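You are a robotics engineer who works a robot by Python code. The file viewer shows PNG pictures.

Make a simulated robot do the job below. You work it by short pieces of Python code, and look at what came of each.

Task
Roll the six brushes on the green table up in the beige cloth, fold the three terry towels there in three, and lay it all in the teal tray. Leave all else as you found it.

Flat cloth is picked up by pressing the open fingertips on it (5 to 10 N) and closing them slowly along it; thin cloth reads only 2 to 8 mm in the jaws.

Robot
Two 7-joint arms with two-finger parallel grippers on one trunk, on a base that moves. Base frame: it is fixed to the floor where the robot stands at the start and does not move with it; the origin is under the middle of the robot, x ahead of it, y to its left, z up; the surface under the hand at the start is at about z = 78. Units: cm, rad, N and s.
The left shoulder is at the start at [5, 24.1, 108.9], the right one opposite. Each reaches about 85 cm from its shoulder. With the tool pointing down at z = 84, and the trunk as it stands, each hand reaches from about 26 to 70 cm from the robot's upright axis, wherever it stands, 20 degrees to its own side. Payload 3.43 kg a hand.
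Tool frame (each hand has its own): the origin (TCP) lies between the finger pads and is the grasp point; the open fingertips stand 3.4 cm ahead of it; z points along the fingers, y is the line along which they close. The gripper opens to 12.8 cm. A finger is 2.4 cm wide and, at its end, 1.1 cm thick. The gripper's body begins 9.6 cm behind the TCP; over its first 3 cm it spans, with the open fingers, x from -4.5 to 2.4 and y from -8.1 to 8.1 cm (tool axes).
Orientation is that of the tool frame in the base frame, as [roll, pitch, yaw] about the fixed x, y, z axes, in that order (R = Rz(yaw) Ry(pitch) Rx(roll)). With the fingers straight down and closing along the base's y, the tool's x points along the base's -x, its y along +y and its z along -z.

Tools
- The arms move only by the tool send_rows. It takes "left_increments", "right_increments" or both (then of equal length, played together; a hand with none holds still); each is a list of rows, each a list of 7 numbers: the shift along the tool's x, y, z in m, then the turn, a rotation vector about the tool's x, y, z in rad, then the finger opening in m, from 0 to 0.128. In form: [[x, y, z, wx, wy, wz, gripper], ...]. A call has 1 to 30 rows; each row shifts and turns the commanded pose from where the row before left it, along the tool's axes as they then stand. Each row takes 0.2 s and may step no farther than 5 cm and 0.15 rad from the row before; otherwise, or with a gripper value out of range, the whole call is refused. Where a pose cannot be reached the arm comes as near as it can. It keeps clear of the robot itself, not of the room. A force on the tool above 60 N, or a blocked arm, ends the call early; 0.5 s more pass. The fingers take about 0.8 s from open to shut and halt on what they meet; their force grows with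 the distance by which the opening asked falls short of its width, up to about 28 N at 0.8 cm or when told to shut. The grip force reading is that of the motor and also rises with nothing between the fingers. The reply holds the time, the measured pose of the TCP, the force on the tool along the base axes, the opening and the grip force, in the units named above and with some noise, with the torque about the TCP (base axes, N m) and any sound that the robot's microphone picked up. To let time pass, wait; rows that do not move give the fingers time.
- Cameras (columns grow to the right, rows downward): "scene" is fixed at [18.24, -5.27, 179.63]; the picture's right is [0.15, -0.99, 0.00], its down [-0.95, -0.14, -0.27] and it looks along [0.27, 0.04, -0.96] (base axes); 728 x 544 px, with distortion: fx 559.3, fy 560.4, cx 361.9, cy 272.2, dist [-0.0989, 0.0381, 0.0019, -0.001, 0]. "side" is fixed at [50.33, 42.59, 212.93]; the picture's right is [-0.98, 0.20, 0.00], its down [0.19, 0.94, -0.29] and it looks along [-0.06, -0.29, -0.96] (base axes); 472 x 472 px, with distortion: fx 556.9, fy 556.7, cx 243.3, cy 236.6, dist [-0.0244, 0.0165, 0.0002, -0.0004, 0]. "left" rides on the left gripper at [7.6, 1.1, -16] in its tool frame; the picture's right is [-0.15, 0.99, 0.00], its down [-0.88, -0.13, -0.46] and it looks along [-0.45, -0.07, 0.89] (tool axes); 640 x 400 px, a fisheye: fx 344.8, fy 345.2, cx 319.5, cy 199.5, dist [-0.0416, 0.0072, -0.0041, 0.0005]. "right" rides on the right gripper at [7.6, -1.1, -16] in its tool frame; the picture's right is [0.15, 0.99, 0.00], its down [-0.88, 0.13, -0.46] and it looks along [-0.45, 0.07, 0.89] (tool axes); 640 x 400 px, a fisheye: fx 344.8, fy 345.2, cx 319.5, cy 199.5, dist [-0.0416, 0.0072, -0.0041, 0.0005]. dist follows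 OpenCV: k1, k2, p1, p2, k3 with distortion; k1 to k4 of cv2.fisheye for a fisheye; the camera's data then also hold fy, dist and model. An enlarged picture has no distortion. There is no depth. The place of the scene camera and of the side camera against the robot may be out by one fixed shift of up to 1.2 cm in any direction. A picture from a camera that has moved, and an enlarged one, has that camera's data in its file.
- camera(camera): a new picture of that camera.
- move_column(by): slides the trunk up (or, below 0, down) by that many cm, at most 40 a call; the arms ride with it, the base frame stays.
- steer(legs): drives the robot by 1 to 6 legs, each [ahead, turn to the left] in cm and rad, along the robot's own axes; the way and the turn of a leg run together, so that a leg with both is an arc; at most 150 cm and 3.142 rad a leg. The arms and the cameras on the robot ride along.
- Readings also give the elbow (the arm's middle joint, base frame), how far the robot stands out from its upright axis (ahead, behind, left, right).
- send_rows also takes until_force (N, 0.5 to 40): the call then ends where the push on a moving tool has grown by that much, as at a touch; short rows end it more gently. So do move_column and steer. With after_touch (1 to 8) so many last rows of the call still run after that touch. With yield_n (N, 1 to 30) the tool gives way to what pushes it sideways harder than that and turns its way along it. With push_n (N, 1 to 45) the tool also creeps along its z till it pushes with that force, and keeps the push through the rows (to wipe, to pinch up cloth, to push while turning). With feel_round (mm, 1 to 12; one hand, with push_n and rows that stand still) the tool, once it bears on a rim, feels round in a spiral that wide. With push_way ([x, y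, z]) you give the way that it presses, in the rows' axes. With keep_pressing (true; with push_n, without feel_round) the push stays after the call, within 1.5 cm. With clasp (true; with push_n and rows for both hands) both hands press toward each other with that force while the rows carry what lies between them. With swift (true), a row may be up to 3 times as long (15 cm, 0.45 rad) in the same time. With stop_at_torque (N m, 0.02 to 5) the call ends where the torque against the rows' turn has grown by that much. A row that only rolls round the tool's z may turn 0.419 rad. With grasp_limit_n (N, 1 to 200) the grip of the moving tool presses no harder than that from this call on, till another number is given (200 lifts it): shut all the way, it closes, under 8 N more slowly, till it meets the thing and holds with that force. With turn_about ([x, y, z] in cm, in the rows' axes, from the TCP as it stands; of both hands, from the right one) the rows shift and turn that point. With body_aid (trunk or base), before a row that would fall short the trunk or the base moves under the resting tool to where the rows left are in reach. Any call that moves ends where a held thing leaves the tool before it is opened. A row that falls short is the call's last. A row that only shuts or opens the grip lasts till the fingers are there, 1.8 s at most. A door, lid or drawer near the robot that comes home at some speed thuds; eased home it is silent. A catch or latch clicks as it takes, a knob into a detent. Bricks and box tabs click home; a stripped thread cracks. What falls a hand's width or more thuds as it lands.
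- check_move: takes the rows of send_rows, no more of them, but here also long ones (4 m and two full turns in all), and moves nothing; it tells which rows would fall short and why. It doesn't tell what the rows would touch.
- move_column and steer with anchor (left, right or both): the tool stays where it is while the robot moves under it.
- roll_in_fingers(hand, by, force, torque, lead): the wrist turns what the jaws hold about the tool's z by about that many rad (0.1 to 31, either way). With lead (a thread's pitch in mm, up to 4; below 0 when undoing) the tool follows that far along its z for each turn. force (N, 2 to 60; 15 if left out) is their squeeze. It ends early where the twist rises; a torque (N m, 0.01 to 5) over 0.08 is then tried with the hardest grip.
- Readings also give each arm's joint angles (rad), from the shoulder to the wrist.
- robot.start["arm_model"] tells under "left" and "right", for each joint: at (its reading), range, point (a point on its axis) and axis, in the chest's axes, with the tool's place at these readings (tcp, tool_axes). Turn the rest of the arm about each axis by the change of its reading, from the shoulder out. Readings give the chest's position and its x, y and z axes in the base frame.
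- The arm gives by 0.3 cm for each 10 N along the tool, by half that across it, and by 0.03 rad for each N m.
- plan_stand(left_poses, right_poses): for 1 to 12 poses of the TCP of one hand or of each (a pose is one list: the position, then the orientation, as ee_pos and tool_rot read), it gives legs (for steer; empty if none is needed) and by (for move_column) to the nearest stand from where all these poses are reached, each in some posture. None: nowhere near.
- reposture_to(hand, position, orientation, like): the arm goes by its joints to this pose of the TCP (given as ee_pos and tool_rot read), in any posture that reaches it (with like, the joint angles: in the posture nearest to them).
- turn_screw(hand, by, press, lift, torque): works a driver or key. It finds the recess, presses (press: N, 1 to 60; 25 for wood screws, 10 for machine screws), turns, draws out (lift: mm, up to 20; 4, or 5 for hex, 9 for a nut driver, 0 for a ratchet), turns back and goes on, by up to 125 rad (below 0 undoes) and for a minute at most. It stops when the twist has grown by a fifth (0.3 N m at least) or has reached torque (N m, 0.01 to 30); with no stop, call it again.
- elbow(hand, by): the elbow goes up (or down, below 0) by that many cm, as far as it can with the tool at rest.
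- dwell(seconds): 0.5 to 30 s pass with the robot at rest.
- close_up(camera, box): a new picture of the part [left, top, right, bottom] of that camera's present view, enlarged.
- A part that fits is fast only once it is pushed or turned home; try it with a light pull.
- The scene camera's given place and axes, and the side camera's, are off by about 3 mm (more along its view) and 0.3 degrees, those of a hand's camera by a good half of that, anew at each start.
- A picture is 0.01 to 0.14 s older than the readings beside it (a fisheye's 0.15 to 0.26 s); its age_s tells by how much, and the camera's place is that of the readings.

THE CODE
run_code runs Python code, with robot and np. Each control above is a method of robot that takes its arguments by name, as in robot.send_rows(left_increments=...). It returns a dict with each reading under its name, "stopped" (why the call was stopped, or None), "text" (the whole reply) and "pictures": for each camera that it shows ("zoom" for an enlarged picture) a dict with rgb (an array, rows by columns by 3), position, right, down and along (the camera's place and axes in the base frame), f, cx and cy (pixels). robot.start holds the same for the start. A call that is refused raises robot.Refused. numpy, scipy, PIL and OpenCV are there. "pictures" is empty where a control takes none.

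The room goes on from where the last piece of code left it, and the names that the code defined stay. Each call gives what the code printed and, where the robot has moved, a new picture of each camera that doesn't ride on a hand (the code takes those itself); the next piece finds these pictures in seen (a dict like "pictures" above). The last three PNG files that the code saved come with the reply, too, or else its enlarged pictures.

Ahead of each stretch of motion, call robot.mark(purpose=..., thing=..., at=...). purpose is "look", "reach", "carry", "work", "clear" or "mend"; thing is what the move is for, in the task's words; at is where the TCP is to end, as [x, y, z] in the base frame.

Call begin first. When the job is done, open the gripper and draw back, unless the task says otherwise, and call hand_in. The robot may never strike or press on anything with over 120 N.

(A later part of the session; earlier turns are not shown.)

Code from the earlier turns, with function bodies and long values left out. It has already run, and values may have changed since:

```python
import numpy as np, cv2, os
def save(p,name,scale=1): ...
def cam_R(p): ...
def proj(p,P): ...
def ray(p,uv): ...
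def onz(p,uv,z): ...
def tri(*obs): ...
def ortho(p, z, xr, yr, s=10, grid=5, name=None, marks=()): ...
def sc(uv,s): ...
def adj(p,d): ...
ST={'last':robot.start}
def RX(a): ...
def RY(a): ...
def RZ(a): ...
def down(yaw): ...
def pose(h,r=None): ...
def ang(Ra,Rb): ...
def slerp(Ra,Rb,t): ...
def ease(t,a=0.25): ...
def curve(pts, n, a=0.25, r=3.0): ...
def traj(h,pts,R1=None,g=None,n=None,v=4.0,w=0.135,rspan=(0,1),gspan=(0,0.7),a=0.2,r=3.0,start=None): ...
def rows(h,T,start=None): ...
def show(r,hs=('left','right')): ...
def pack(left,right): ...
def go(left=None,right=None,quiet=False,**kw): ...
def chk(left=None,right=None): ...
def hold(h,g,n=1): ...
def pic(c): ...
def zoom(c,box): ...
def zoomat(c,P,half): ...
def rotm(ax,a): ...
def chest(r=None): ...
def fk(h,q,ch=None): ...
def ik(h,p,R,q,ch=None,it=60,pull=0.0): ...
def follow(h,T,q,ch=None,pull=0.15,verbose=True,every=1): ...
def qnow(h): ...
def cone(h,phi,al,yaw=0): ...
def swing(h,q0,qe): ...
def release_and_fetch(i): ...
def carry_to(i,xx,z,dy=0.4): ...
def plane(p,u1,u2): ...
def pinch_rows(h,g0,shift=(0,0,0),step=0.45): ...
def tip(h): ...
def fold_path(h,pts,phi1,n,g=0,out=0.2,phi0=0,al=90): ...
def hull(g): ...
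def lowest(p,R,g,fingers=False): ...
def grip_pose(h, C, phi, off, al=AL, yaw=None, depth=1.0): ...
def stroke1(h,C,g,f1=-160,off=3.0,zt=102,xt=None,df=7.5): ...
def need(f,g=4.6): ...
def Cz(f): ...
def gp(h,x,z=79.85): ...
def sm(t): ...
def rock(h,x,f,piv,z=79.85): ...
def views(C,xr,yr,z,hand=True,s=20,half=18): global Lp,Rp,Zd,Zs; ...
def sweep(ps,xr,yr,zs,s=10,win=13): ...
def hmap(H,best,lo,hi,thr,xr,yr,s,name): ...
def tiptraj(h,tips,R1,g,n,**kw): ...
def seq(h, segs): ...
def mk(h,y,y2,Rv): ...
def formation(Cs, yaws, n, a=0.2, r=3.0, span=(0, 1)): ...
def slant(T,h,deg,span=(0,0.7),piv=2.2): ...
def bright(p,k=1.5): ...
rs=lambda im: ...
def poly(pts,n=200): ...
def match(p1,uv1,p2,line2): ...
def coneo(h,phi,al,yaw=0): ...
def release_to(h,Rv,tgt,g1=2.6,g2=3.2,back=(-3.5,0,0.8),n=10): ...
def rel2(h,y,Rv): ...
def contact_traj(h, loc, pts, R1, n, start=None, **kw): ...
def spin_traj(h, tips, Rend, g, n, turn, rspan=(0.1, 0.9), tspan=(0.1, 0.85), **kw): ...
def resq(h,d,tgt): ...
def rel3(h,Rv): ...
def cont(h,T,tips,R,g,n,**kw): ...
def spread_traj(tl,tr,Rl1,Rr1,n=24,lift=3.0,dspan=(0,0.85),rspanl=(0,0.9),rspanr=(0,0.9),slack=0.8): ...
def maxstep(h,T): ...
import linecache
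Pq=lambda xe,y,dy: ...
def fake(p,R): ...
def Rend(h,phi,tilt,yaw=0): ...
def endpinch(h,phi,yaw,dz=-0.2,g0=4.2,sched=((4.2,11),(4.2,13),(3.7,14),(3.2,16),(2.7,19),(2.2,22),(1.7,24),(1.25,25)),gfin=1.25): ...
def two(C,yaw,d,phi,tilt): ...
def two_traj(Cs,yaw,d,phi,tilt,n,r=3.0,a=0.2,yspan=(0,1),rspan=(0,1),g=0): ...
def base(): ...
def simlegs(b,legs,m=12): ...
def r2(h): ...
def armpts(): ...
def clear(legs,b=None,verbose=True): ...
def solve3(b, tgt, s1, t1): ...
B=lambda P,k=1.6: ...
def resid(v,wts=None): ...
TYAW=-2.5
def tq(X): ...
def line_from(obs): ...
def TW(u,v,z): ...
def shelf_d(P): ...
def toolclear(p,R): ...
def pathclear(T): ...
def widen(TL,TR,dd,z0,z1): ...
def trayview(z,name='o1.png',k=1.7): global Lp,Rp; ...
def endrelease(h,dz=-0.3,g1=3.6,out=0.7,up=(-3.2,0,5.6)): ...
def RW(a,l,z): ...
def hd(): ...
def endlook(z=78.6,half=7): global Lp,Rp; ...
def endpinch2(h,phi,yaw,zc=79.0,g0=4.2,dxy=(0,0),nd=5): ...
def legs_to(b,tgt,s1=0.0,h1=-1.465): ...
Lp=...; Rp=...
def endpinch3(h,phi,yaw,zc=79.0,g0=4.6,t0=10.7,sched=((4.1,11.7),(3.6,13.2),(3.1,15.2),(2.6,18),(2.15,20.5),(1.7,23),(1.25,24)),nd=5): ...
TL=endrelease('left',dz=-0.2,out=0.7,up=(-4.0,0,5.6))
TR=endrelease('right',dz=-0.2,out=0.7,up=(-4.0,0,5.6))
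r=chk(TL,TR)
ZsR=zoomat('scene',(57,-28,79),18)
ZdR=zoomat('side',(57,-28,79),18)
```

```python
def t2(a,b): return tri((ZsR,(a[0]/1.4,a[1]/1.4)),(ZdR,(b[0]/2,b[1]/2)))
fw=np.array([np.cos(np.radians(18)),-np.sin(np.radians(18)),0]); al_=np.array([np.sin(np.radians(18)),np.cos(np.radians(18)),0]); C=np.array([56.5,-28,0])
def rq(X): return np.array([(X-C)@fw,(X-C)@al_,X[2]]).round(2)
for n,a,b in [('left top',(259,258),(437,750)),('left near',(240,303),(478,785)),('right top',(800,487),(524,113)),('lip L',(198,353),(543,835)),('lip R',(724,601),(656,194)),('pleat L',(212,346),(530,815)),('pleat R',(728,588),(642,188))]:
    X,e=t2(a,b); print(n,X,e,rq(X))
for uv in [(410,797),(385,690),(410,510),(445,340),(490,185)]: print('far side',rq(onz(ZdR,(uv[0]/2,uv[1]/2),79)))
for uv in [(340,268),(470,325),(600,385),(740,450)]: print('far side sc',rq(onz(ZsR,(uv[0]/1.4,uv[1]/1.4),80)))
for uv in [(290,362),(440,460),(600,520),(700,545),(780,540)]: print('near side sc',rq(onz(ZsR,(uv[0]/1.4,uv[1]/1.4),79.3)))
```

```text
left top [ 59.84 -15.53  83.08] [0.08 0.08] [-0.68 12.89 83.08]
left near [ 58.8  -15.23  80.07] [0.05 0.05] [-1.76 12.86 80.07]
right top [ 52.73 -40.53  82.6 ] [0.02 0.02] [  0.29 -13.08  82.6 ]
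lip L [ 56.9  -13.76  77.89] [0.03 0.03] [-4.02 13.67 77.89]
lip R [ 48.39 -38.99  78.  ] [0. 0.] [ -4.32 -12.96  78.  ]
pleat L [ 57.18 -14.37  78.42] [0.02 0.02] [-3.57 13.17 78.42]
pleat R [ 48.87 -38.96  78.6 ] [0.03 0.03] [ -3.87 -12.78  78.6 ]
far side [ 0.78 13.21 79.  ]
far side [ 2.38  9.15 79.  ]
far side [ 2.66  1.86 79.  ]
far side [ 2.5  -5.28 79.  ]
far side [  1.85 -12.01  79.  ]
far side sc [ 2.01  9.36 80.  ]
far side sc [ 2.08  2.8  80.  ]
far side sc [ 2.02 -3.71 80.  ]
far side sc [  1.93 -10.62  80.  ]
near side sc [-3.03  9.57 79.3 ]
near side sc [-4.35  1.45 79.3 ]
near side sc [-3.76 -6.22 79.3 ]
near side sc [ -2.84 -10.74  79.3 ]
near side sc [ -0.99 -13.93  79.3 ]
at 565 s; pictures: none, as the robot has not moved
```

```python
h0=hd()
Rv=lambda yaw: down(-90+yaw)
cL=RW(41,14,95); cR=RW(41,-12,95)
TL=seq('left',[dict(tips=[TW(-6,14,91),(61,-78,94),cL],R=Rv(h0-5),g=8,n=18,r=4,rspan=(0.2,1),gspan=(0.3,0.9))])
TR=seq('right',[dict(tips=[TW(-6,-14,91),(60,-104,94),cR],R=Rv(h0-5),g=8,n=18,r=4,rspan=(0.2,1),gspan=(0.3,0.9))])
print(pathclear(TL),pathclear(TR),maxstep('left',TL),maxstep('right',TR))
qL,_=follow('left',TL,qnow('left'),every=4,pull=0); qR,_=follow('right',TR,qnow('right'),every=4,pull=0)
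r=chk(TL,TR)
b=base(); c,Rc=chest()
for H in (15,20,25):
    Q=RZ(H-h0); ch=(np.r_[b[:2]+(Q@(c-np.r_[b[:2],0]))[:2],c[2]],Q@Rc); print('heading',H)
    for h,T,q,s in (('left',TL,qL,1),('right',TR,qR,-1)):
        p0=np.r_[b[:2],0]+Q@(T[-1][0]-np.r_[b[:2],0]); P=C+s*12.6*al_-1.3*fw
        T2=traj(h,[P+(0,0,90),P+(0,0,81.9)],Rv(-18),8,n=10,start=(p0,Q@T[-1][1],8))
        follow(h,T2,q,ch=ch,every=9,pull=0.0)
    clear([[0,np.radians(H-h0)]])
```

```text
1.8 5.4 (np.float64(1.79), np.float64(0.185)) (np.float64(2.34), np.float64(0.185))
0 [ 74.7 -80.4  90. ] [ 1.79  0.28 -1.92  1.68  0.98 -1.46  1.89] err 0.00 0.000 margin 0.55 elb [ 61. -51. 115.] wr [ 58. -80. 107.]
4 [ 69.8 -80.2  92.4] [ 1.85  0.28 -1.88  1.83  1.04 -1.55  1.92] err 0.00 0.000 margin 0.46 elb [ 61. -51. 117.] wr [ 53. -79. 109.]
8 [ 63.9 -78.4  95.4] [ 1.98  0.48 -1.79  2.02  1.33 -1.36  1.16] err 0.00 0.000 margin 0.49 elb [ 61. -44. 120.] wr [ 53. -73. 116.]
12 [ 60.  -74.2  97.6] [ 2.01  0.61 -1.69  1.99  1.74 -1.41  0.25] err 0.00 0.000 margin 0.52 elb [ 60. -40. 120.] wr [ 56. -70. 120.]
16 [ 59.9 -69.3  98.4] [ 1.98  0.65 -1.66  1.88  1.93 -1.62 -0.41] err 0.00 0.000 margin 0.39 elb [ 60. -39. 119.] wr [ 60. -69. 122.]
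17 [ 59.9 -69.1  98.4] [ 1.98  0.65 -1.66  1.87  1.93 -1.63 -0.43] err 0.00 0.000 margin 0.38 elb [ 60. -39. 119.] wr [ 60. -69. 122.]
0 [  73.4 -108.5   89.9] [ 1.82  0.61 -2.06  1.41 -1.75  0.56 -2.52] err 0.00 0.000 margin 0.48 elb [  28. -114.  115.] wr [  57. -108.  107.]
4 [  67.  -107.9   93. ] [ 1.96  0.78 -2.08  1.72 -1.87  0.67 -2.31] err 0.00 0.000 margin 0.49 elb [  23. -117.  117.] wr [  51. -107.  110.]
8 [  59.6 -103.7   96.4] [ 2.1   0.7  -2.    1.9  -1.73  1.17 -1.49] err 0.00 0.000 margin 0.57 elb [  24. -115.  121.] wr [ 49. -98. 117.]
12 [ 53.8 -97.6  97.8] [ 2.15  0.57 -1.91  1.85 -1.36  1.44 -0.82] err 0.00 0.000 margin 0.57 elb [  26. -112.  124.] wr [ 50. -93. 121.]
16 [ 49.4 -93.   98.4] [ 2.17  0.57 -1.88  1.85 -1.09  1.47 -0.33] err 0.00 0.000 margin 0.53 elb [  26. -112.  124.] wr [ 49. -93. 122.]
17 [ 49.1 -92.8  98.4] [ 2.17  0.57 -1.88  1.85 -1.08  1.47 -0.31] err 0.00 0.000 margin 0.54 elb [  26. -112.  124.] wr [ 49. -93. 122.]
every row is in reach
heading 15
0 [ 53.  -39.8  98.1] [ 1.97  0.67 -1.66  1.87  1.92 -1.63 -0.48] err 0.00 0.000 margin 0.37 elb [ 34. -17. 119.] wr [ 53. -40. 122.]
9 [ 59.2 -15.6  81.9] [ 1.63  0.9  -1.79  1.35  1.65 -1.41 -1.71] err 0.00 0.000 margin 0.60 elb [ 30. -12. 110.] wr [ 59. -16. 106.]
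0 [ 59.1 -64.9  98.1] [ 2.16  0.54 -1.88  1.84 -1.08  1.46 -0.27] err 0.00 0.000 margin 0.55 elb [ 54. -94. 124.] wr [ 59. -65. 122.]
9 [ 51.4 -39.6  81.9] [ 1.84 -0.34 -2.03  1.19 -1.1   1.18  0.39] err 0.00 0.000 margin 0.06 elb [ 52. -68. 116.] wr [ 51. -40. 106.]
[[16.74, -64.94, 0.26]] {'table': (8.0, 12), 'cab': (17.4, 12), 'counter': (6.4, 12), 'bin': (38.2, 4), 'left_elb': (2.9, 0, 115), 'left_wr': (2.9, 5, 106), 'right_elb': (5.2, 12, 115), 'right_wr': (-11.7, 12, 106)}
heading 20
0 [ 50.8 -36.9  98.1] [ 1.97  0.66 -1.66  1.86  1.92 -1.63 -0.48] err 0.00 0.000 margin 0.37 elb [ 30. -16. 119.] wr [ 51. -37. 122.]
9 [ 59.2 -15.6  81.9] [ 1.61  0.74 -1.77  1.23  1.66 -1.42 -1.75] err 0.00 0.000 margin 0.59 elb [ 29. -14. 110.] wr [ 59. -16. 106.]
0 [ 59.  -61.3  98.1] [ 2.16  0.54 -1.89  1.84 -1.08  1.46 -0.27] err 0.00 0.000 margin 0.55 elb [ 56. -91. 124.] wr [ 59. -61. 122.]
9 [ 51.4 -39.6  81.9] [ 1.86 -0.24 -2.05  1.3  -1.11  1.15  0.46] err 0.00 0.000 margin 0.16 elb [ 54. -67. 117.] wr [ 51. -40. 106.]
[[16.74, -64.94, 0.35]] {'table': (7.9, 12), 'cab': (16.7, 12), 'counter': (5.4, 12), 'bin': (37.9, 12), 'left_elb': (2.9, 0, 115), 'left_wr': (2.9, 5, 106), 'right_elb': (2.9, 12, 115), 'right_wr': (-11.9, 12, 106)}
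heading 25
0 [ 48.4 -34.1  98.1] [ 1.97  0.65 -1.66  1.85  1.92 -1.63 -0.48] err 0.00 0.000 margin 0.38 elb [ 25. -15. 119.] wr [ 48. -34. 122.]
9 [ 59.2 -15.6  81.9] [ 1.6   0.57 -1.76  1.09  1.67 -1.43 -1.81] err 0.00 0.000 margin 0.58 elb [ 29. -15. 110.] wr [ 59. -16. 106.]
0 [ 58.7 -57.7  98. ] [ 2.16  0.54 -1.89  1.85 -1.08  1.46 -0.27] err 0.00 0.000 margin 0.55 elb [ 59. -88. 124.] wr [ 59. -58. 122.]
9 [ 51.4 -39.6  81.9] [ 1.89 -0.13 -2.07  1.41 -1.13  1.12  0.54] err 0.00 0.000 margin 0.27 elb [ 56. -67. 118.] wr [ 51. -40. 106.]
[[16.74, -64.94, 0.44]] {'table': (7.9, 11), 'cab': (16.1, 12), 'counter': (4.7, 12), 'bin': (37.4, 12), 'left_elb': (2.9, 0, 115), 'left_wr': (2.9, 4, 106), 'right_elb': (0.9, 12, 115), 'right_wr': (-11.9, 11, 106)}
at 565 s; pictures: scene, side
```

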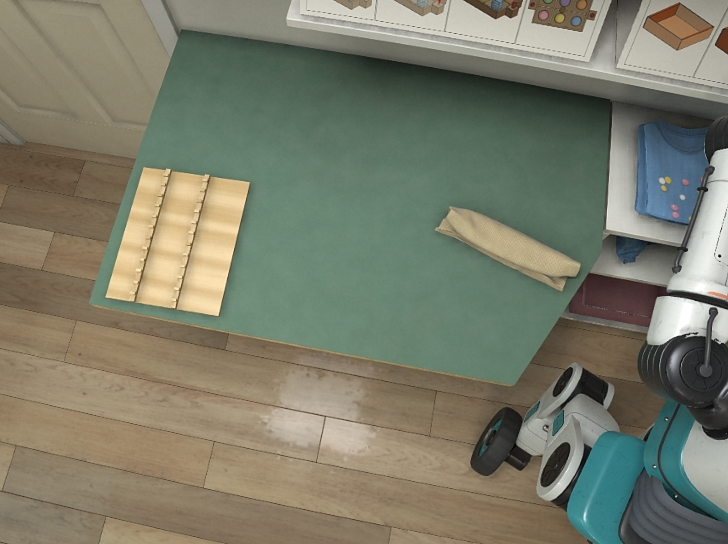

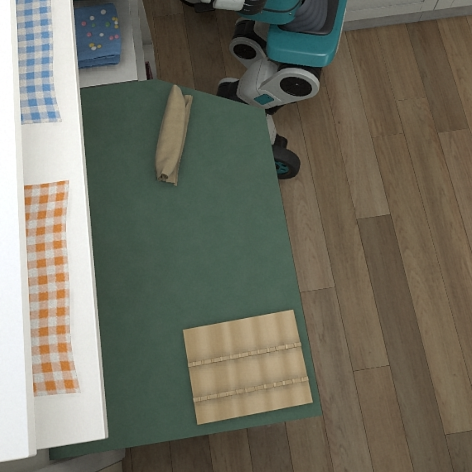

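```python
cL=RW(39.5,14,90.5); cR=RW(39.5,-12,90.5)
TL=seq('left',[dict(tips=[TW(-7,14,90),(61,-78,90.5),cL],R=Rv(h0-3),g=8,n=20,r=4,a=0.12,rspan=(0.1,1),gspan=(0.3,0.9))])
TR=seq('right',[dict(tips=[TW(-7,-14,90),(60,-104,90.5),cR],R=Rv(h0-3),g=8,n=20,r=4,a=0.12,rspan=(0.1,1),gspan=(0.3,0.9))])
print(pathclear(TL),pathclear(TR),maxstep('left',TL),maxstep('right',TR))
print([round(toolclear(p,R),1) for p,R,g in TL])
follow('left',TL,qnow('left'),every=5,pull=0); follow('right',TR,qnow('right'),every=5,pull=0)
r=chk(TL,TR)
```

```text
3.4 5.5 (np.float64(1.44), np.float64(0.133)) (np.float64(1.91), np.float64(0.133))
[5.4, 5.8, 6.6, 5.9, 5.0, 4.4, 3.9, 3.7, 3.6, 3.8, np.float64(4.0), np.float64(4.2), np.float64(4.4), np.float64(4.5), np.float64(4.5), 4.0, 3.6, 3.4, 3.4, 3.4]
0 [ 74.7 -80.4  90. ] [ 1.79  0.28 -1.92  1.68  0.98 -1.46  1.89] err 0.00 0.000 margin 0.55 elb [ 61. -51. 115.] wr [ 58. -80. 107.]
5 [ 68.5 -79.7  92.1] [ 1.89  0.38 -1.88  1.91  1.11 -1.4   1.58] err 0.00 0.000 margin 0.60 elb [ 61. -48. 118.] wr [ 54. -76. 110.]
10 [ 62.2 -77.7  93.4] [ 1.97  0.51 -1.81  2.03  1.42 -1.29  0.88] err 0.00 0.000 margin 0.48 elb [ 61. -43. 120.] wr [ 54. -72. 115.]
15 [ 59.2 -72.1  93.9] [ 1.97  0.64 -1.76  2.02  1.75 -1.39  0.06] err 0.00 0.000 margin 0.49 elb [ 61. -39. 119.] wr [ 57. -69. 117.]
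19 [ 58.5 -68.5  93.9] [ 1.96  0.67 -1.74  1.98  1.87 -1.52 -0.35] err 0.00 0.000 margin 0.49 elb [ 61. -38. 118.] wr [ 58. -68. 118.]
0 [  73.3 -108.5   89.9] [ 1.82  0.61 -2.06  1.42 -1.75  0.56 -2.52] err 0.00 0.000 margin 0.49 elb [  28. -114.  115.] wr [  57. -108.  107.]
5 [  65.1 -107.1   92.5] [ 1.98  0.73 -2.06  1.76 -1.89  0.87 -1.9 ] err 0.00 0.000 margin 0.50 elb [  24. -116.  118.] wr [  51. -103.  111.]
10 [  57.6 -101.9   93.6] [ 2.06  0.65 -1.99  1.9  -1.68  1.25 -1.21] err 0.00 0.000 margin 0.58 elb [  25. -114.  121.] wr [ 49. -96. 115.]
15 [ 51.4 -95.5  93.9] [ 2.08  0.58 -1.92  1.92 -1.35  1.41 -0.6 ] err 0.00 0.000 margin 0.59 elb [  27. -113.  122.] wr [ 49. -93. 117.]
19 [ 47.8 -92.2  93.9] [ 2.09  0.6  -1.89  1.96 -1.18  1.4  -0.26] err 0.00 0.000 margin 0.55 elb [  26. -113.  122.] wr [ 48. -92. 118.]
every row is in reach
at 565 s; pictures: scene, side
```

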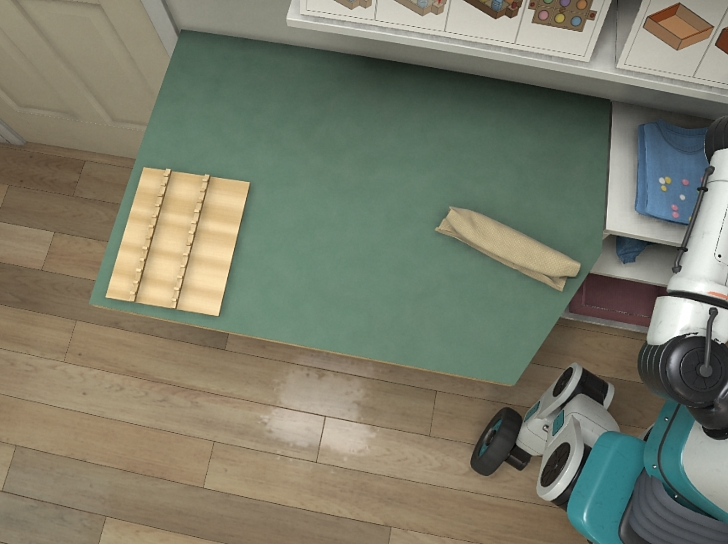

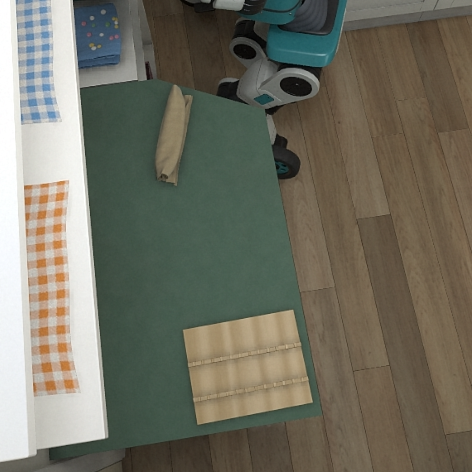

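```python
robot.mark(purpose='clear',thing='brown terry towel',at=list(np.round(TL[-1][0],1)))
go(TL,TR)
trayview(80.5,k=1.4); LTr,RTr=Lp,Rp
legs=[[0,round(float(np.radians(20)-base()[2]),3)]]
S,res=clear(legs)
if min(res[k][0] for k in res)>2.5:
    robot.mark(purpose='reach',thing='roll of brushes',at=[49,-38,94])
    r=robot.steer(legs=legs); ST['last']=r; show(r); print(r['robot x, y, heading'],r['chest position'])
    PL=C+12.6*al_-1.3*fw; PR=C-12.55*al_-1.2*fw
    TL=traj('left',[PL+(0,0,91),PL+(0,0,86)],Rv(-18),8,n=11,r=4,rspan=(0,0.75)); TR=traj('right',[PR+(0,0,91),PR+(0,0,86)],Rv(-18),8,n=11,r=4,rspan=(0,0.75))
    print(pathclear(TL),pathclear(TR),maxstep('left',TL),maxstep('right',TR))
    follow('left',TL,qnow('left'),every=5,pull=0); follow('right',TR,qnow('right'),every=5,pull=0)
    r=chk(TL,TR)
```

```text
t 569.0 stopped None
  left [58.53, -68.4, 93.95] [-3.138, 0.003, 1.087] F [0.7, -0.6, 0.3] w 7.94 gf 0.1 q [1.946, 0.679, -1.733, 1.983, 1.871, -1.525, -0.356] elb [60.6, -38.4, 118.3]
  right [47.83, -92.09, 93.89] [-3.138, 0.002, 1.091] F [-0.2, 0.7, 0.0] w 7.98 gf 0.0 q [2.066, 0.597, -1.876, 1.958, -1.194, 1.415, -0.25] elb [26.7, -113.0, 121.5]
  NOTE ["left joints allow a turn about the tool's z of: [2.618, -3.665]", "right joints allow a turn about the tool's z of: [3.665, -2.793]"]
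[[16.74, -64.94, 0.35]] {'table': (7.9, 12), 'cab': (16.7, 12), 'counter': (5.4, 12), 'bin': (37.9, 12), 'left_elb': (4.3, 0, 118), 'left_wr': (4.9, 1, 118), 'right_elb': (5.1, 12, 122), 'right_wr': (5.6, 10, 117)}
t 571.7 stopped None
  left [49.13, -38.19, 93.93] [-3.14, 0.002, 1.867] F [0.6, 0.7, 0.6] w 7.94 gf 0.0 q [1.946, 0.679, -1.733, 1.983, 1.871, -1.525, -0.353] elb [29.5, -15.4, 118.3]
  right [58.18, -62.55, 93.88] [-3.138, 0.002, 1.871] F [-2.2, 0.3, 0.1] w 7.98 gf 0.1 q [2.066, 0.595, -1.876, 1.957, -1.194, 1.415, -0.251] elb [57.9, -92.3, 121.5]
[16.85, -64.67, 0.353] [17.04, -64.75, 109.27]
6.9 3.5 (np.float64(3.28), np.float64(0.092)) (np.float64(3.19), np.float64(0.093))
0 [ 49.4 -37.5  93.8] [ 1.94  0.69 -1.74  1.97  1.86 -1.53 -0.4 ] err 0.00 0.000 margin 0.48 elb [ 29. -15. 118.] wr [ 49. -37. 117.]
5 [ 55.6 -23.6  92. ] [ 1.84  0.79 -1.76  1.58  1.76 -1.58 -1.31] err 0.00 0.000 margin 0.43 elb [ 27. -13. 115.] wr [ 56. -24. 116.]
10 [ 59.2 -15.6  86. ] [ 1.7   0.74 -1.79  1.24  1.71 -1.48 -1.76] err 0.00 0.000 margin 0.53 elb [ 29. -14. 112.] wr [ 59. -16. 110.]
0 [ 58.  -61.9  93.8] [ 2.06  0.57 -1.88  1.95 -1.19  1.41 -0.22] err 0.00 0.000 margin 0.57 elb [ 58. -92. 122.] wr [ 58. -62. 117.]
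5 [ 53.8 -47.6  92. ] [ 2.01  0.09 -1.87  1.6  -1.12  1.33  0.32] err 0.00 0.000 margin 0.50 elb [ 57. -77. 122.] wr [ 54. -48. 116.]
10 [ 51.5 -39.6  86. ] [ 1.89 -0.2  -1.94  1.31 -1.14  1.26  0.48] err 0.00 0.000 margin 0.20 elb [ 54. -68. 118.] wr [ 51. -40. 110.]
every row is in reach
at 572 s; pictures: scene, side, o1.png, h.png
```

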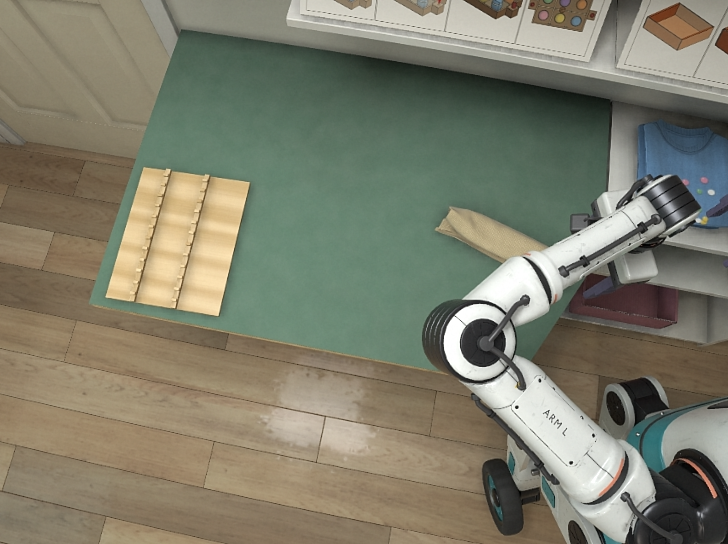

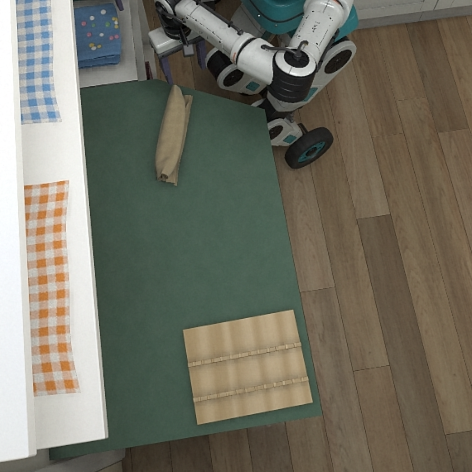

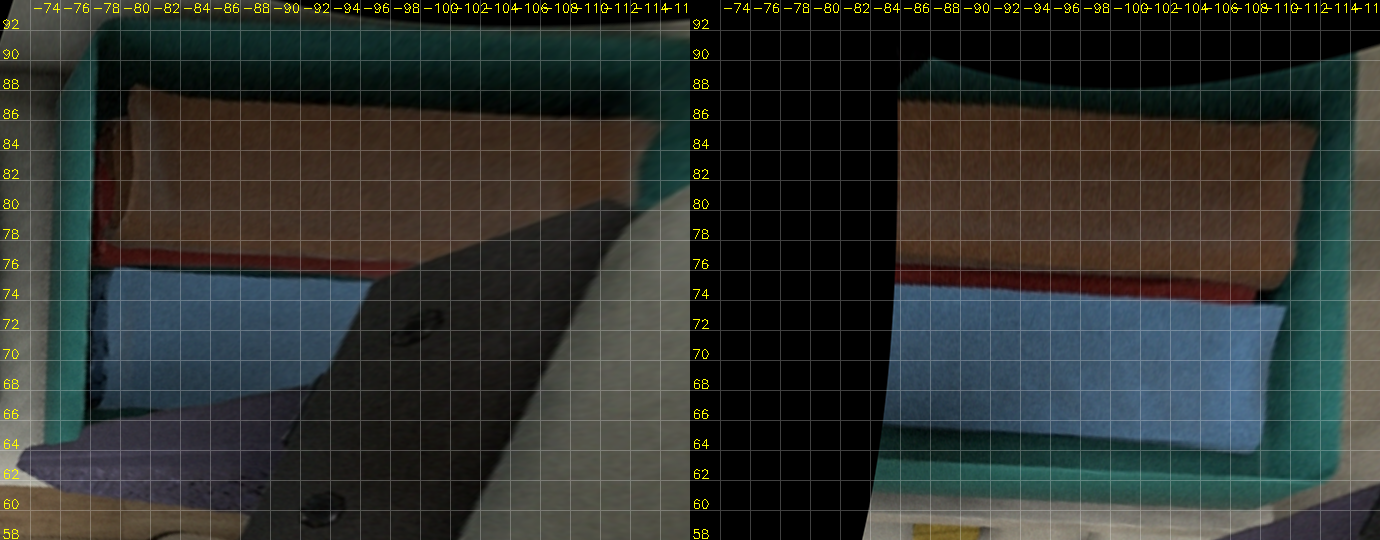

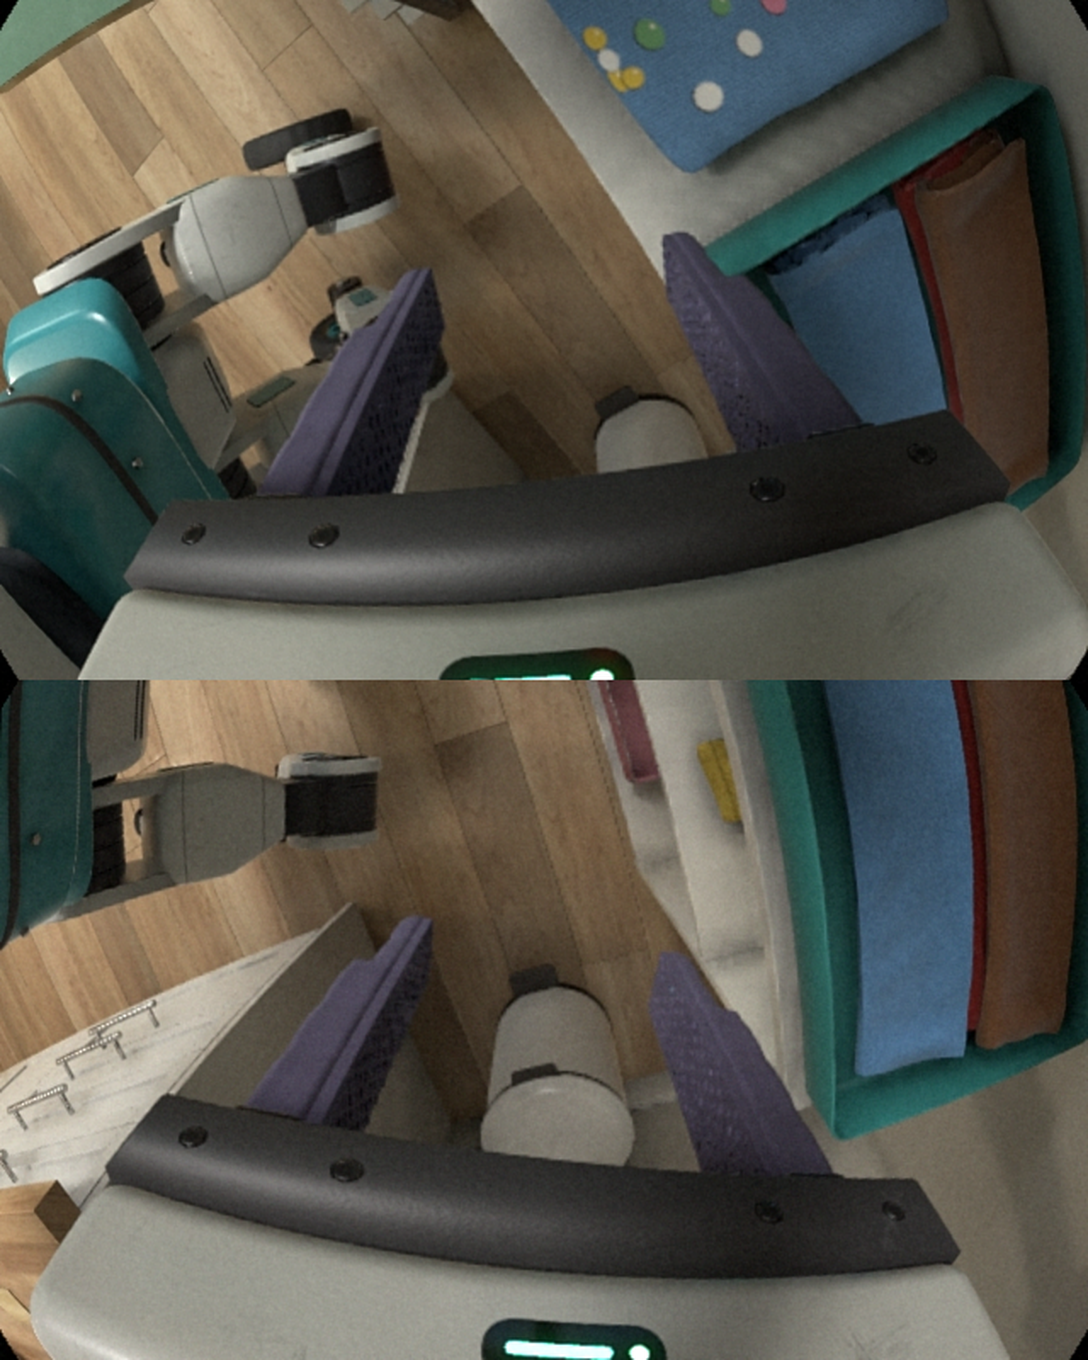

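```python
robot.mark(purpose='reach',thing='roll of brushes (both ends)',at=list(np.round(TL[-1][0],1)))
go(TL,TR)
Lp=pic('left'); Rp=pic('right'); save(np.vstack([bright(Lp,1.2),bright(Rp,1.2)]),'h.png',1.7)
mk=[]
for h in ('left','right'):
    p,R=pose(h); mk+=[p+R@np.array([x,y,3.4]) for x in (-1.2,1.2) for y in (-4,4)]
xr,yr=(44,68),(-46,-10)
Zd=zoomat('side',(57,-28,79),18)
save(np.vstack([np.hstack([ortho(Lp,78.3,xr,yr,s=20,grid=2,marks=mk),ortho(Rp,78.3,xr,yr,s=20,grid=2,marks=mk)]),np.hstack([ortho(ZdR,78.3,xr,yr,s=20,grid=2,marks=mk),ortho(Zd,78.3,xr,yr,s=20,grid=2,marks=mk)])]),'o1.png')
```

```text
t 574.3 stopped None
  left [59.17, -15.57, 85.96] [-3.14, 0.0, 1.258] F [-0.8, 1.8, -0.3] w 7.94 gf 0.0 q [1.702, 0.74, -1.789, 1.232, 1.705, -1.482, -1.759] elb [29.3, -13.8, 112.0]
  right [51.41, -39.57, 85.93] [3.142, 0.004, 1.26] F [-0.1, 0.0, 2.2] w 7.98 gf 0.0 q [1.88, -0.197, -1.93, 1.307, -1.148, 1.269, 0.475] elb [54.4, -68.3, 117.8]
  NOTE ["left joints allow a turn about the tool's z of: [1.222, -4.712]", "right joints allow a turn about the tool's z of: [1.745, -3.491]"]
at 574 s; pictures: scene, side, h.png, o1.png
```

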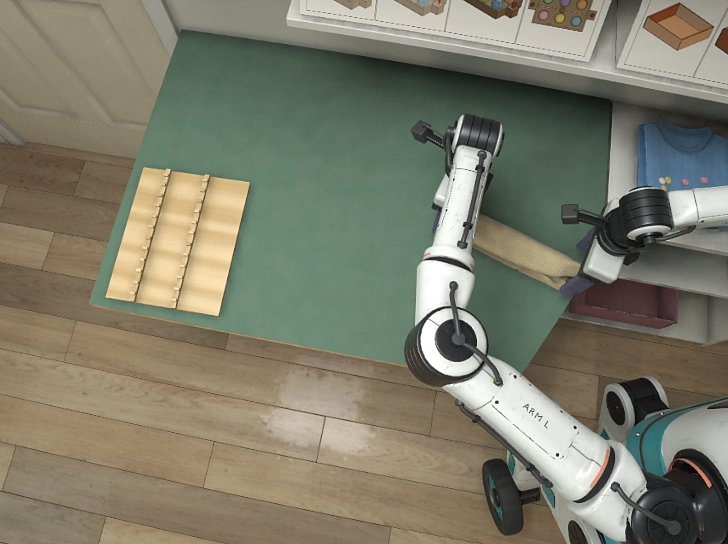

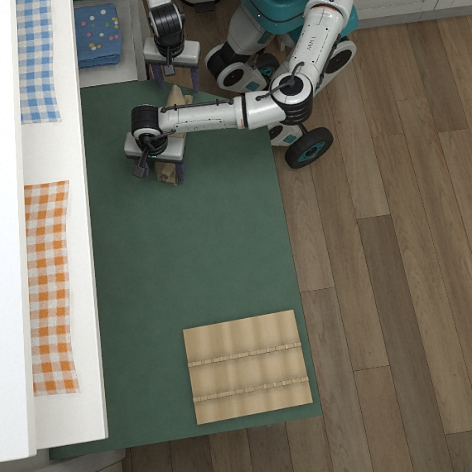

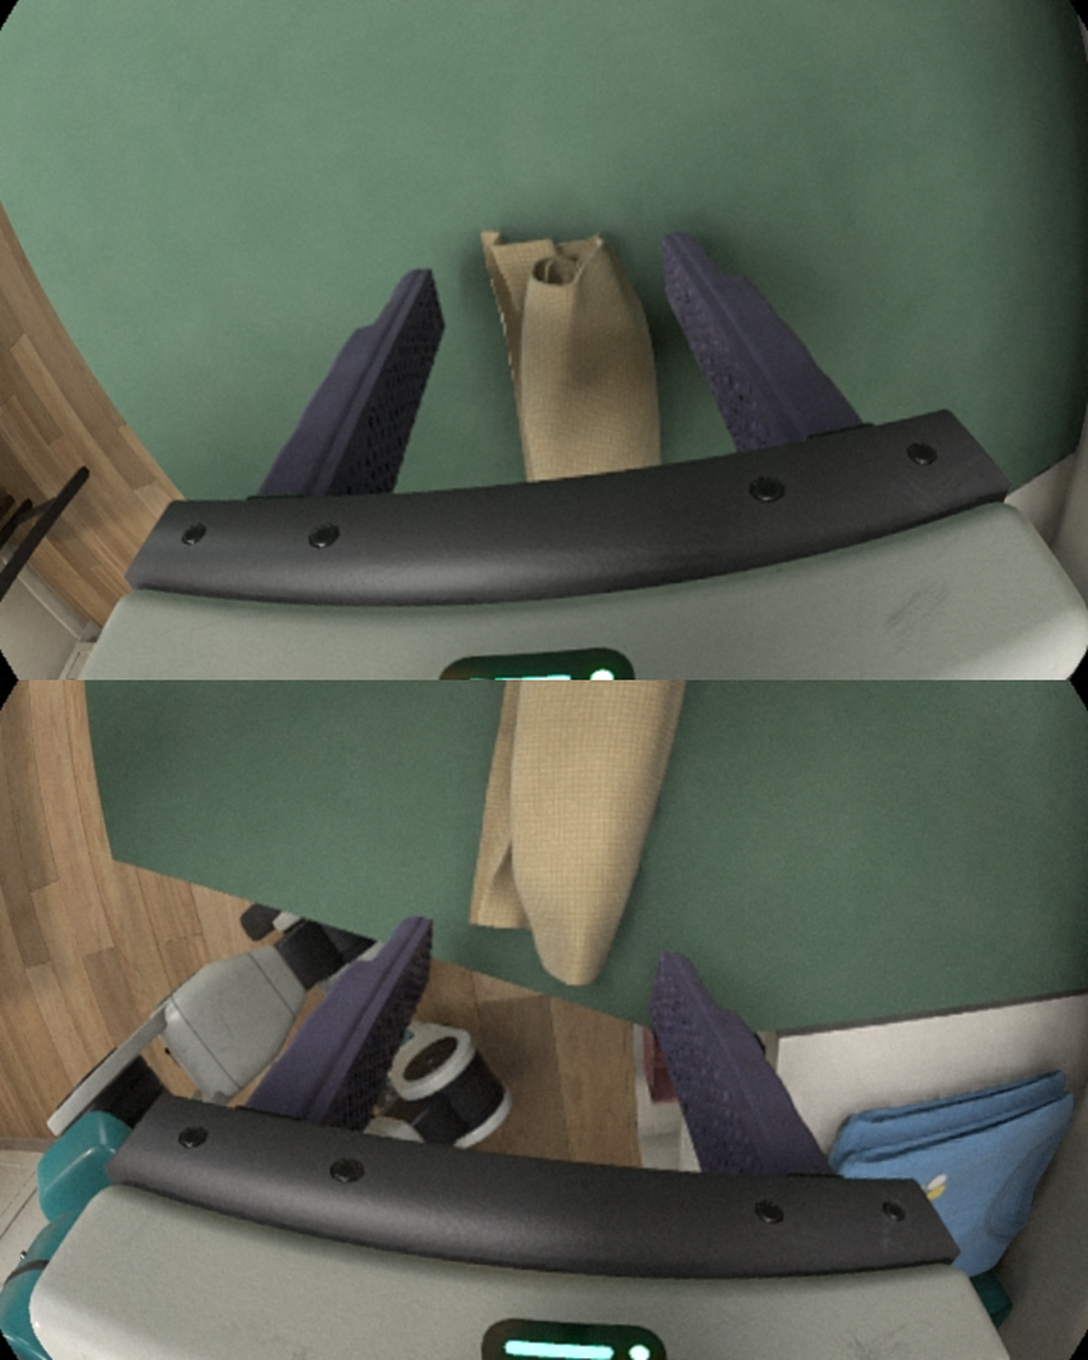

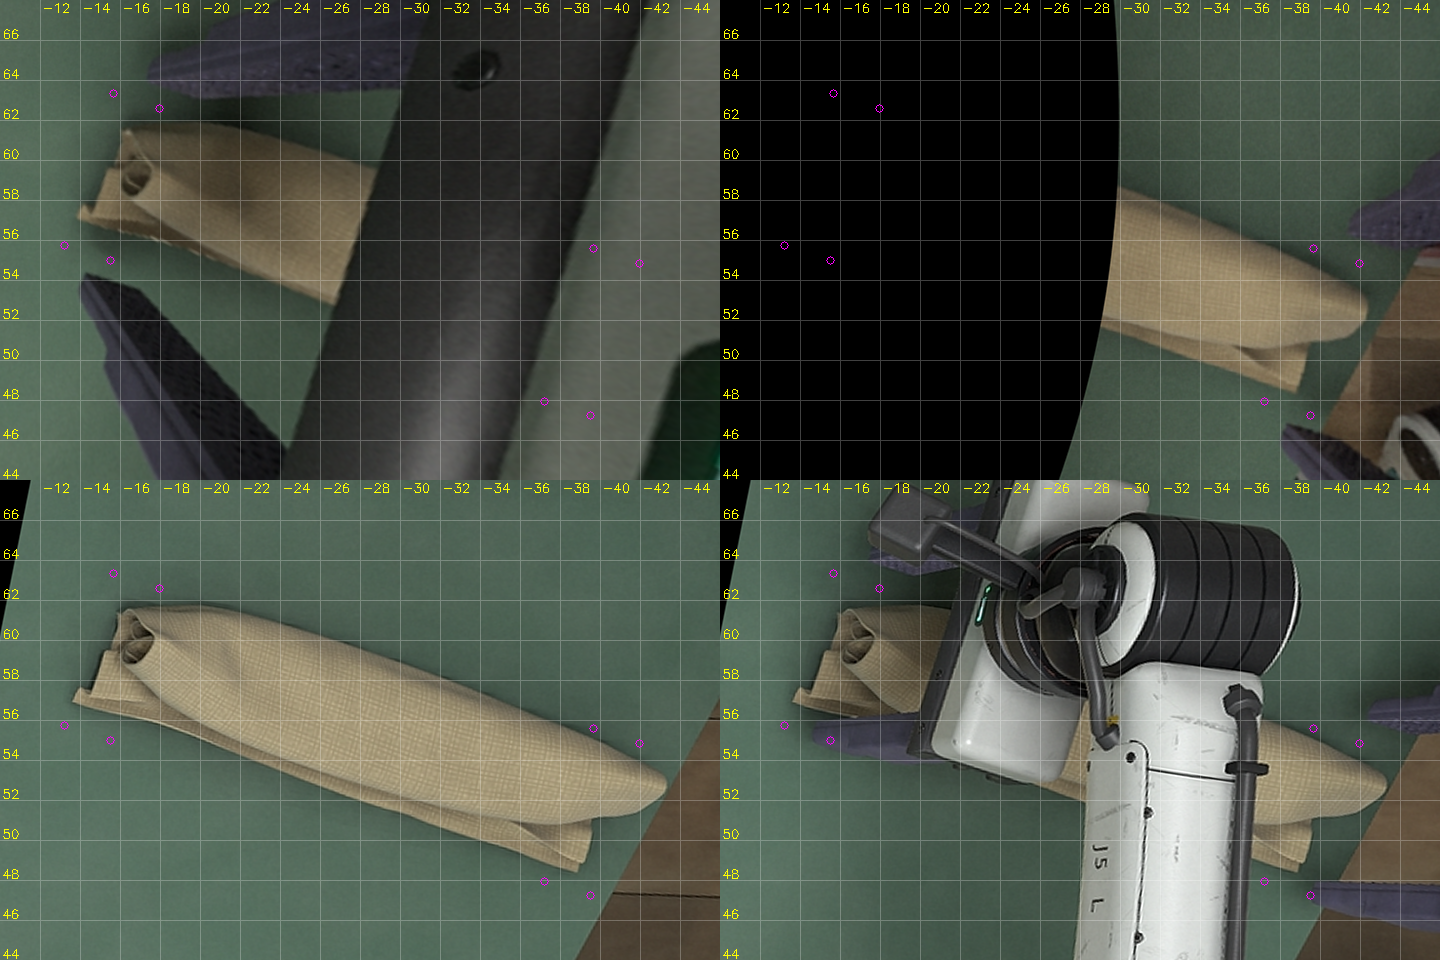

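```python
PL=C+12.35*al_-1.3*fw; PR=C-12.25*al_-1.15*fw
TL=traj('left',[PL+(0,0,81.8)],Rv(-18),8,n=4,a=0.35); TR=traj('right',[PR+(0,0,81.8)],Rv(-18),8,n=4,a=0.35)
r=chk(TL,TR)
if r['text'].startswith('every'):
    robot.mark(purpose='reach',thing='roll of brushes (both ends)',at=list(np.round(TL[-1][0],1)))
    go(TL,TR,quiet=True)
    go(hold('left',8,3),hold('right',8,3),push_n=6)
    go(pinch_rows('left',8,0.8*fw,step=0.7),pinch_rows('right',8,0.9*fw,step=0.7),push_n=6)
    Lp=pic('left'); Rp=pic('right'); save(np.vstack([bright(Lp,1.2),bright(Rp,1.2)]),'h.png',1.7)
    Z=zoom('left',[230,80,410,260]); Z2=zoom('right',[230,60,410,240]); save(np.hstack([bright(Z,1.3),bright(Z2,1.3)]),'z1.png')
    save(zoomat('scene',(57,-28,79),18),'a.png',1.3)
```

```text
every row is in reach
t 576.5 stopped None
  left [59.04, -15.9, 81.41] [3.142, 0.0, 1.26] F [-1.8, 1.4, 6.1] w 7.94 gf 0.1 q [1.613, 0.737, -1.792, 1.237, 1.665, -1.4, -1.745] elb [29.5, -13.8, 109.9]
  right [51.66, -39.31, 81.6] [-3.138, -0.007, 1.253] F [-1.9, 1.0, 1.2] w 7.98 gf 0.0 q [1.801, -0.216, -1.988, 1.286, -1.201, 1.196, 0.487] elb [54.6, -67.6, 115.3]
  NOTE ["left joints allow a turn about the tool's z of: [1.222, -4.712]", "right joints allow a turn about the tool's z of: [1.745, -3.491]"]
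t 581.9 stopped None
  left [59.63, -16.14, 81.41] [-3.142, -0.002, 1.258] F [-1.3, 3.6, 5.4] w 0.84 gf 3.5 q [1.606, 0.714, -1.782, 1.208, 1.663, -1.405, -1.752] elb [30.1, -14.2, 109.7]
  right [52.42, -39.53, 81.34] [-3.14, -0.003, 1.251] F [-2.2, -0.5, 8.1] w 0.73 gf 25.1 q [1.791, -0.209, -1.993, 1.271, -1.204, 1.201, 0.466] elb [54.8, -67.8, 115.0]
  NOTE ["left joints allow a turn about the tool's z of: [1.222, -4.712]", "right joints allow a turn about the tool's z of: [1.92, -3.491]"]
at 582 s; pictures: scene, side, h.png, z1.png, a.png
```

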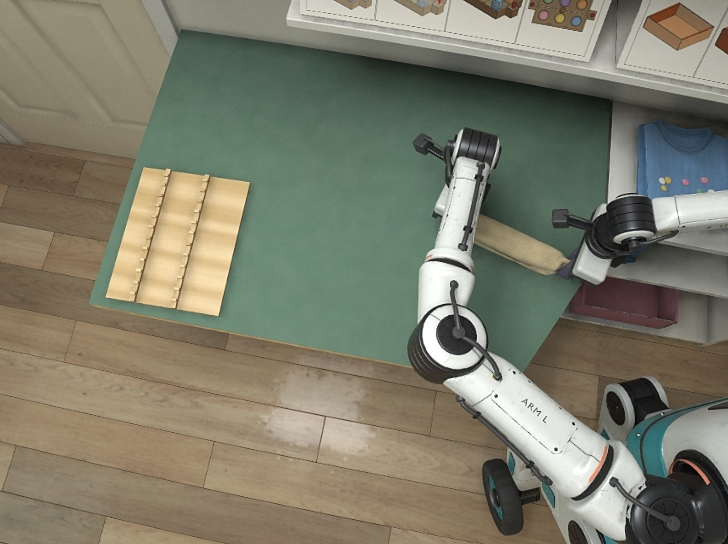

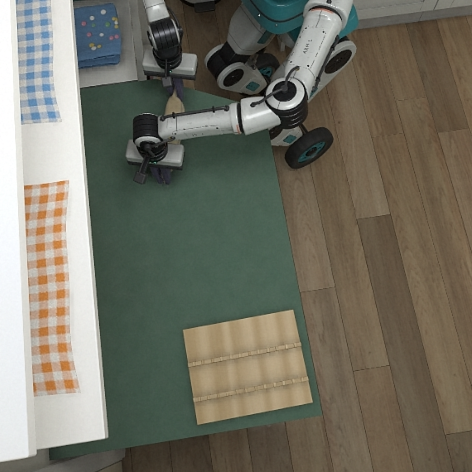

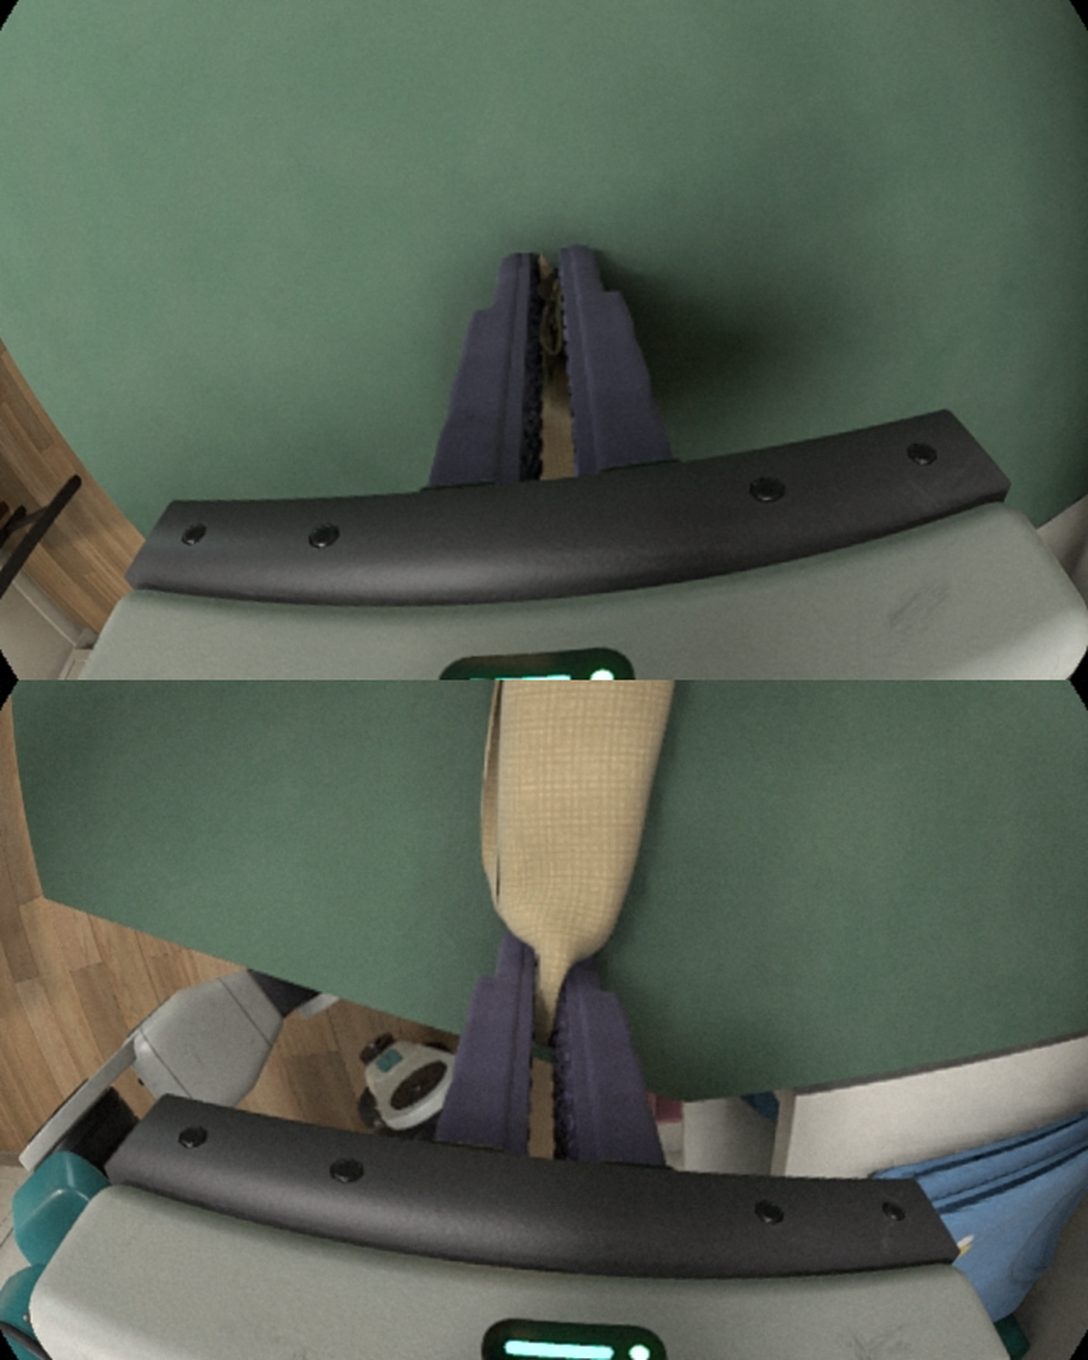

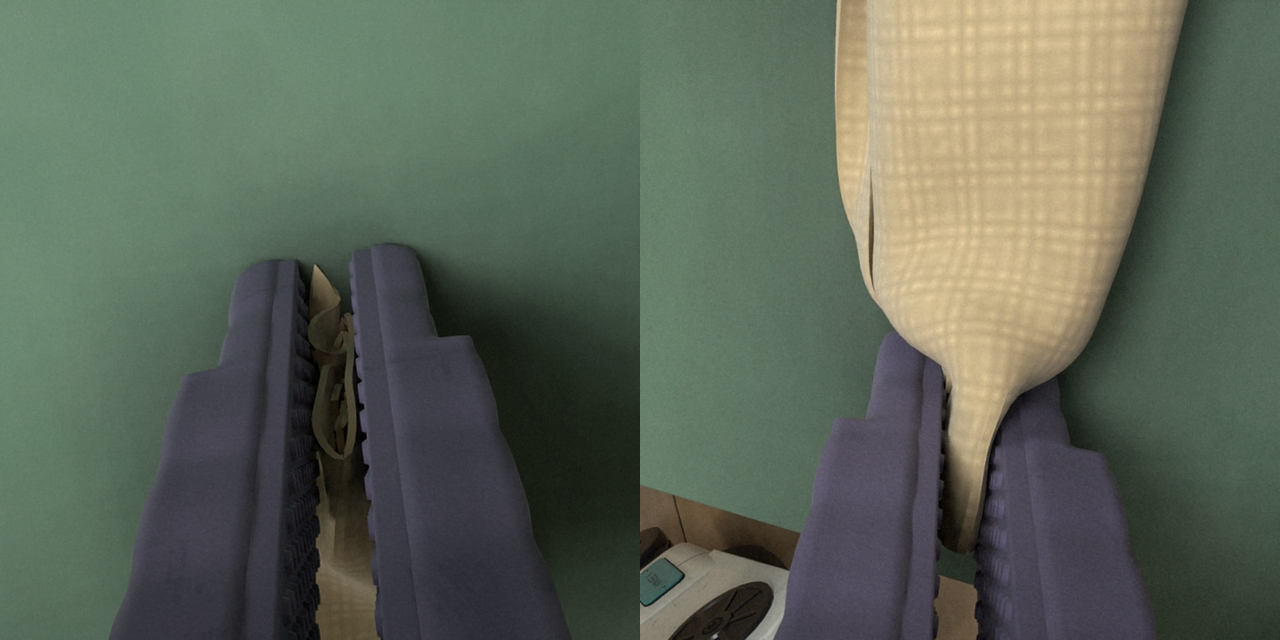

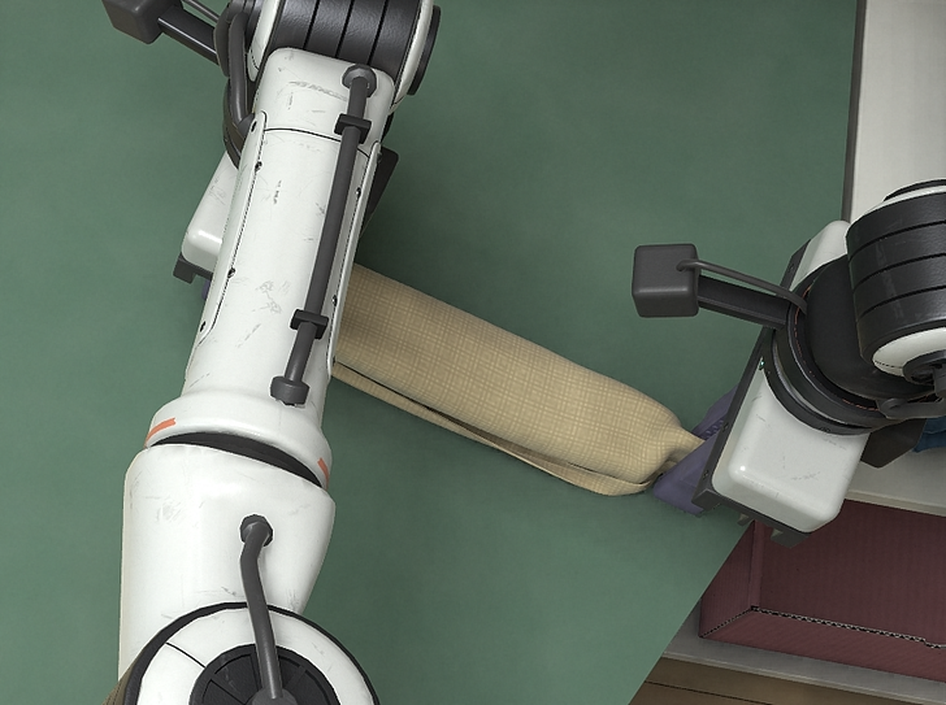

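```python
pl,pr=pose('left')[0],pose('right')[0]; c0=(pl+pr)/2
TL,TR=formation([c0+(0,0,4.5)],0,5,a=0.3)
robot.mark(purpose='carry',thing='roll of brushes',at=list(np.round(TL[-1][0],1)))
go(TL,TR)
Z=zoom('left',[230,80,410,260]); Z2=zoom('right',[210,20,430,240]); save(np.hstack([bright(Z,1.3),bright(Z2,1.3)]),'z1.png')
save(zoomat('scene',(57,-28,83),18),'a.png',1.3); save(zoomat('side',(57,-28,83),18),'b.png',1.5)
```

```text
t 583.4 stopped None
  left [59.77, -16.14, 85.6] [3.14, 0.0, 1.258] F [0.3, 0.3, -1.2] w 0.84 gf 4.3 q [1.669, 0.723, -1.745, 1.22, 1.677, -1.492, -1.749] elb [29.8, -14.1, 111.3]
  right [52.58, -39.57, 85.58] [3.142, -0.003, 1.25] F [-1.6, 2.2, -1.5] w 0.73 gf 24.6 q [1.862, -0.187, -1.934, 1.285, -1.162, 1.269, 0.459] elb [54.7, -68.5, 117.2]
  NOTE ["left joints allow a turn about the tool's z of: [1.222, -4.712]", "right joints allow a turn about the tool's z of: [2.094, -3.491]"]
at 584 s; pictures: scene, side, z1.png, a.png, b.png
```

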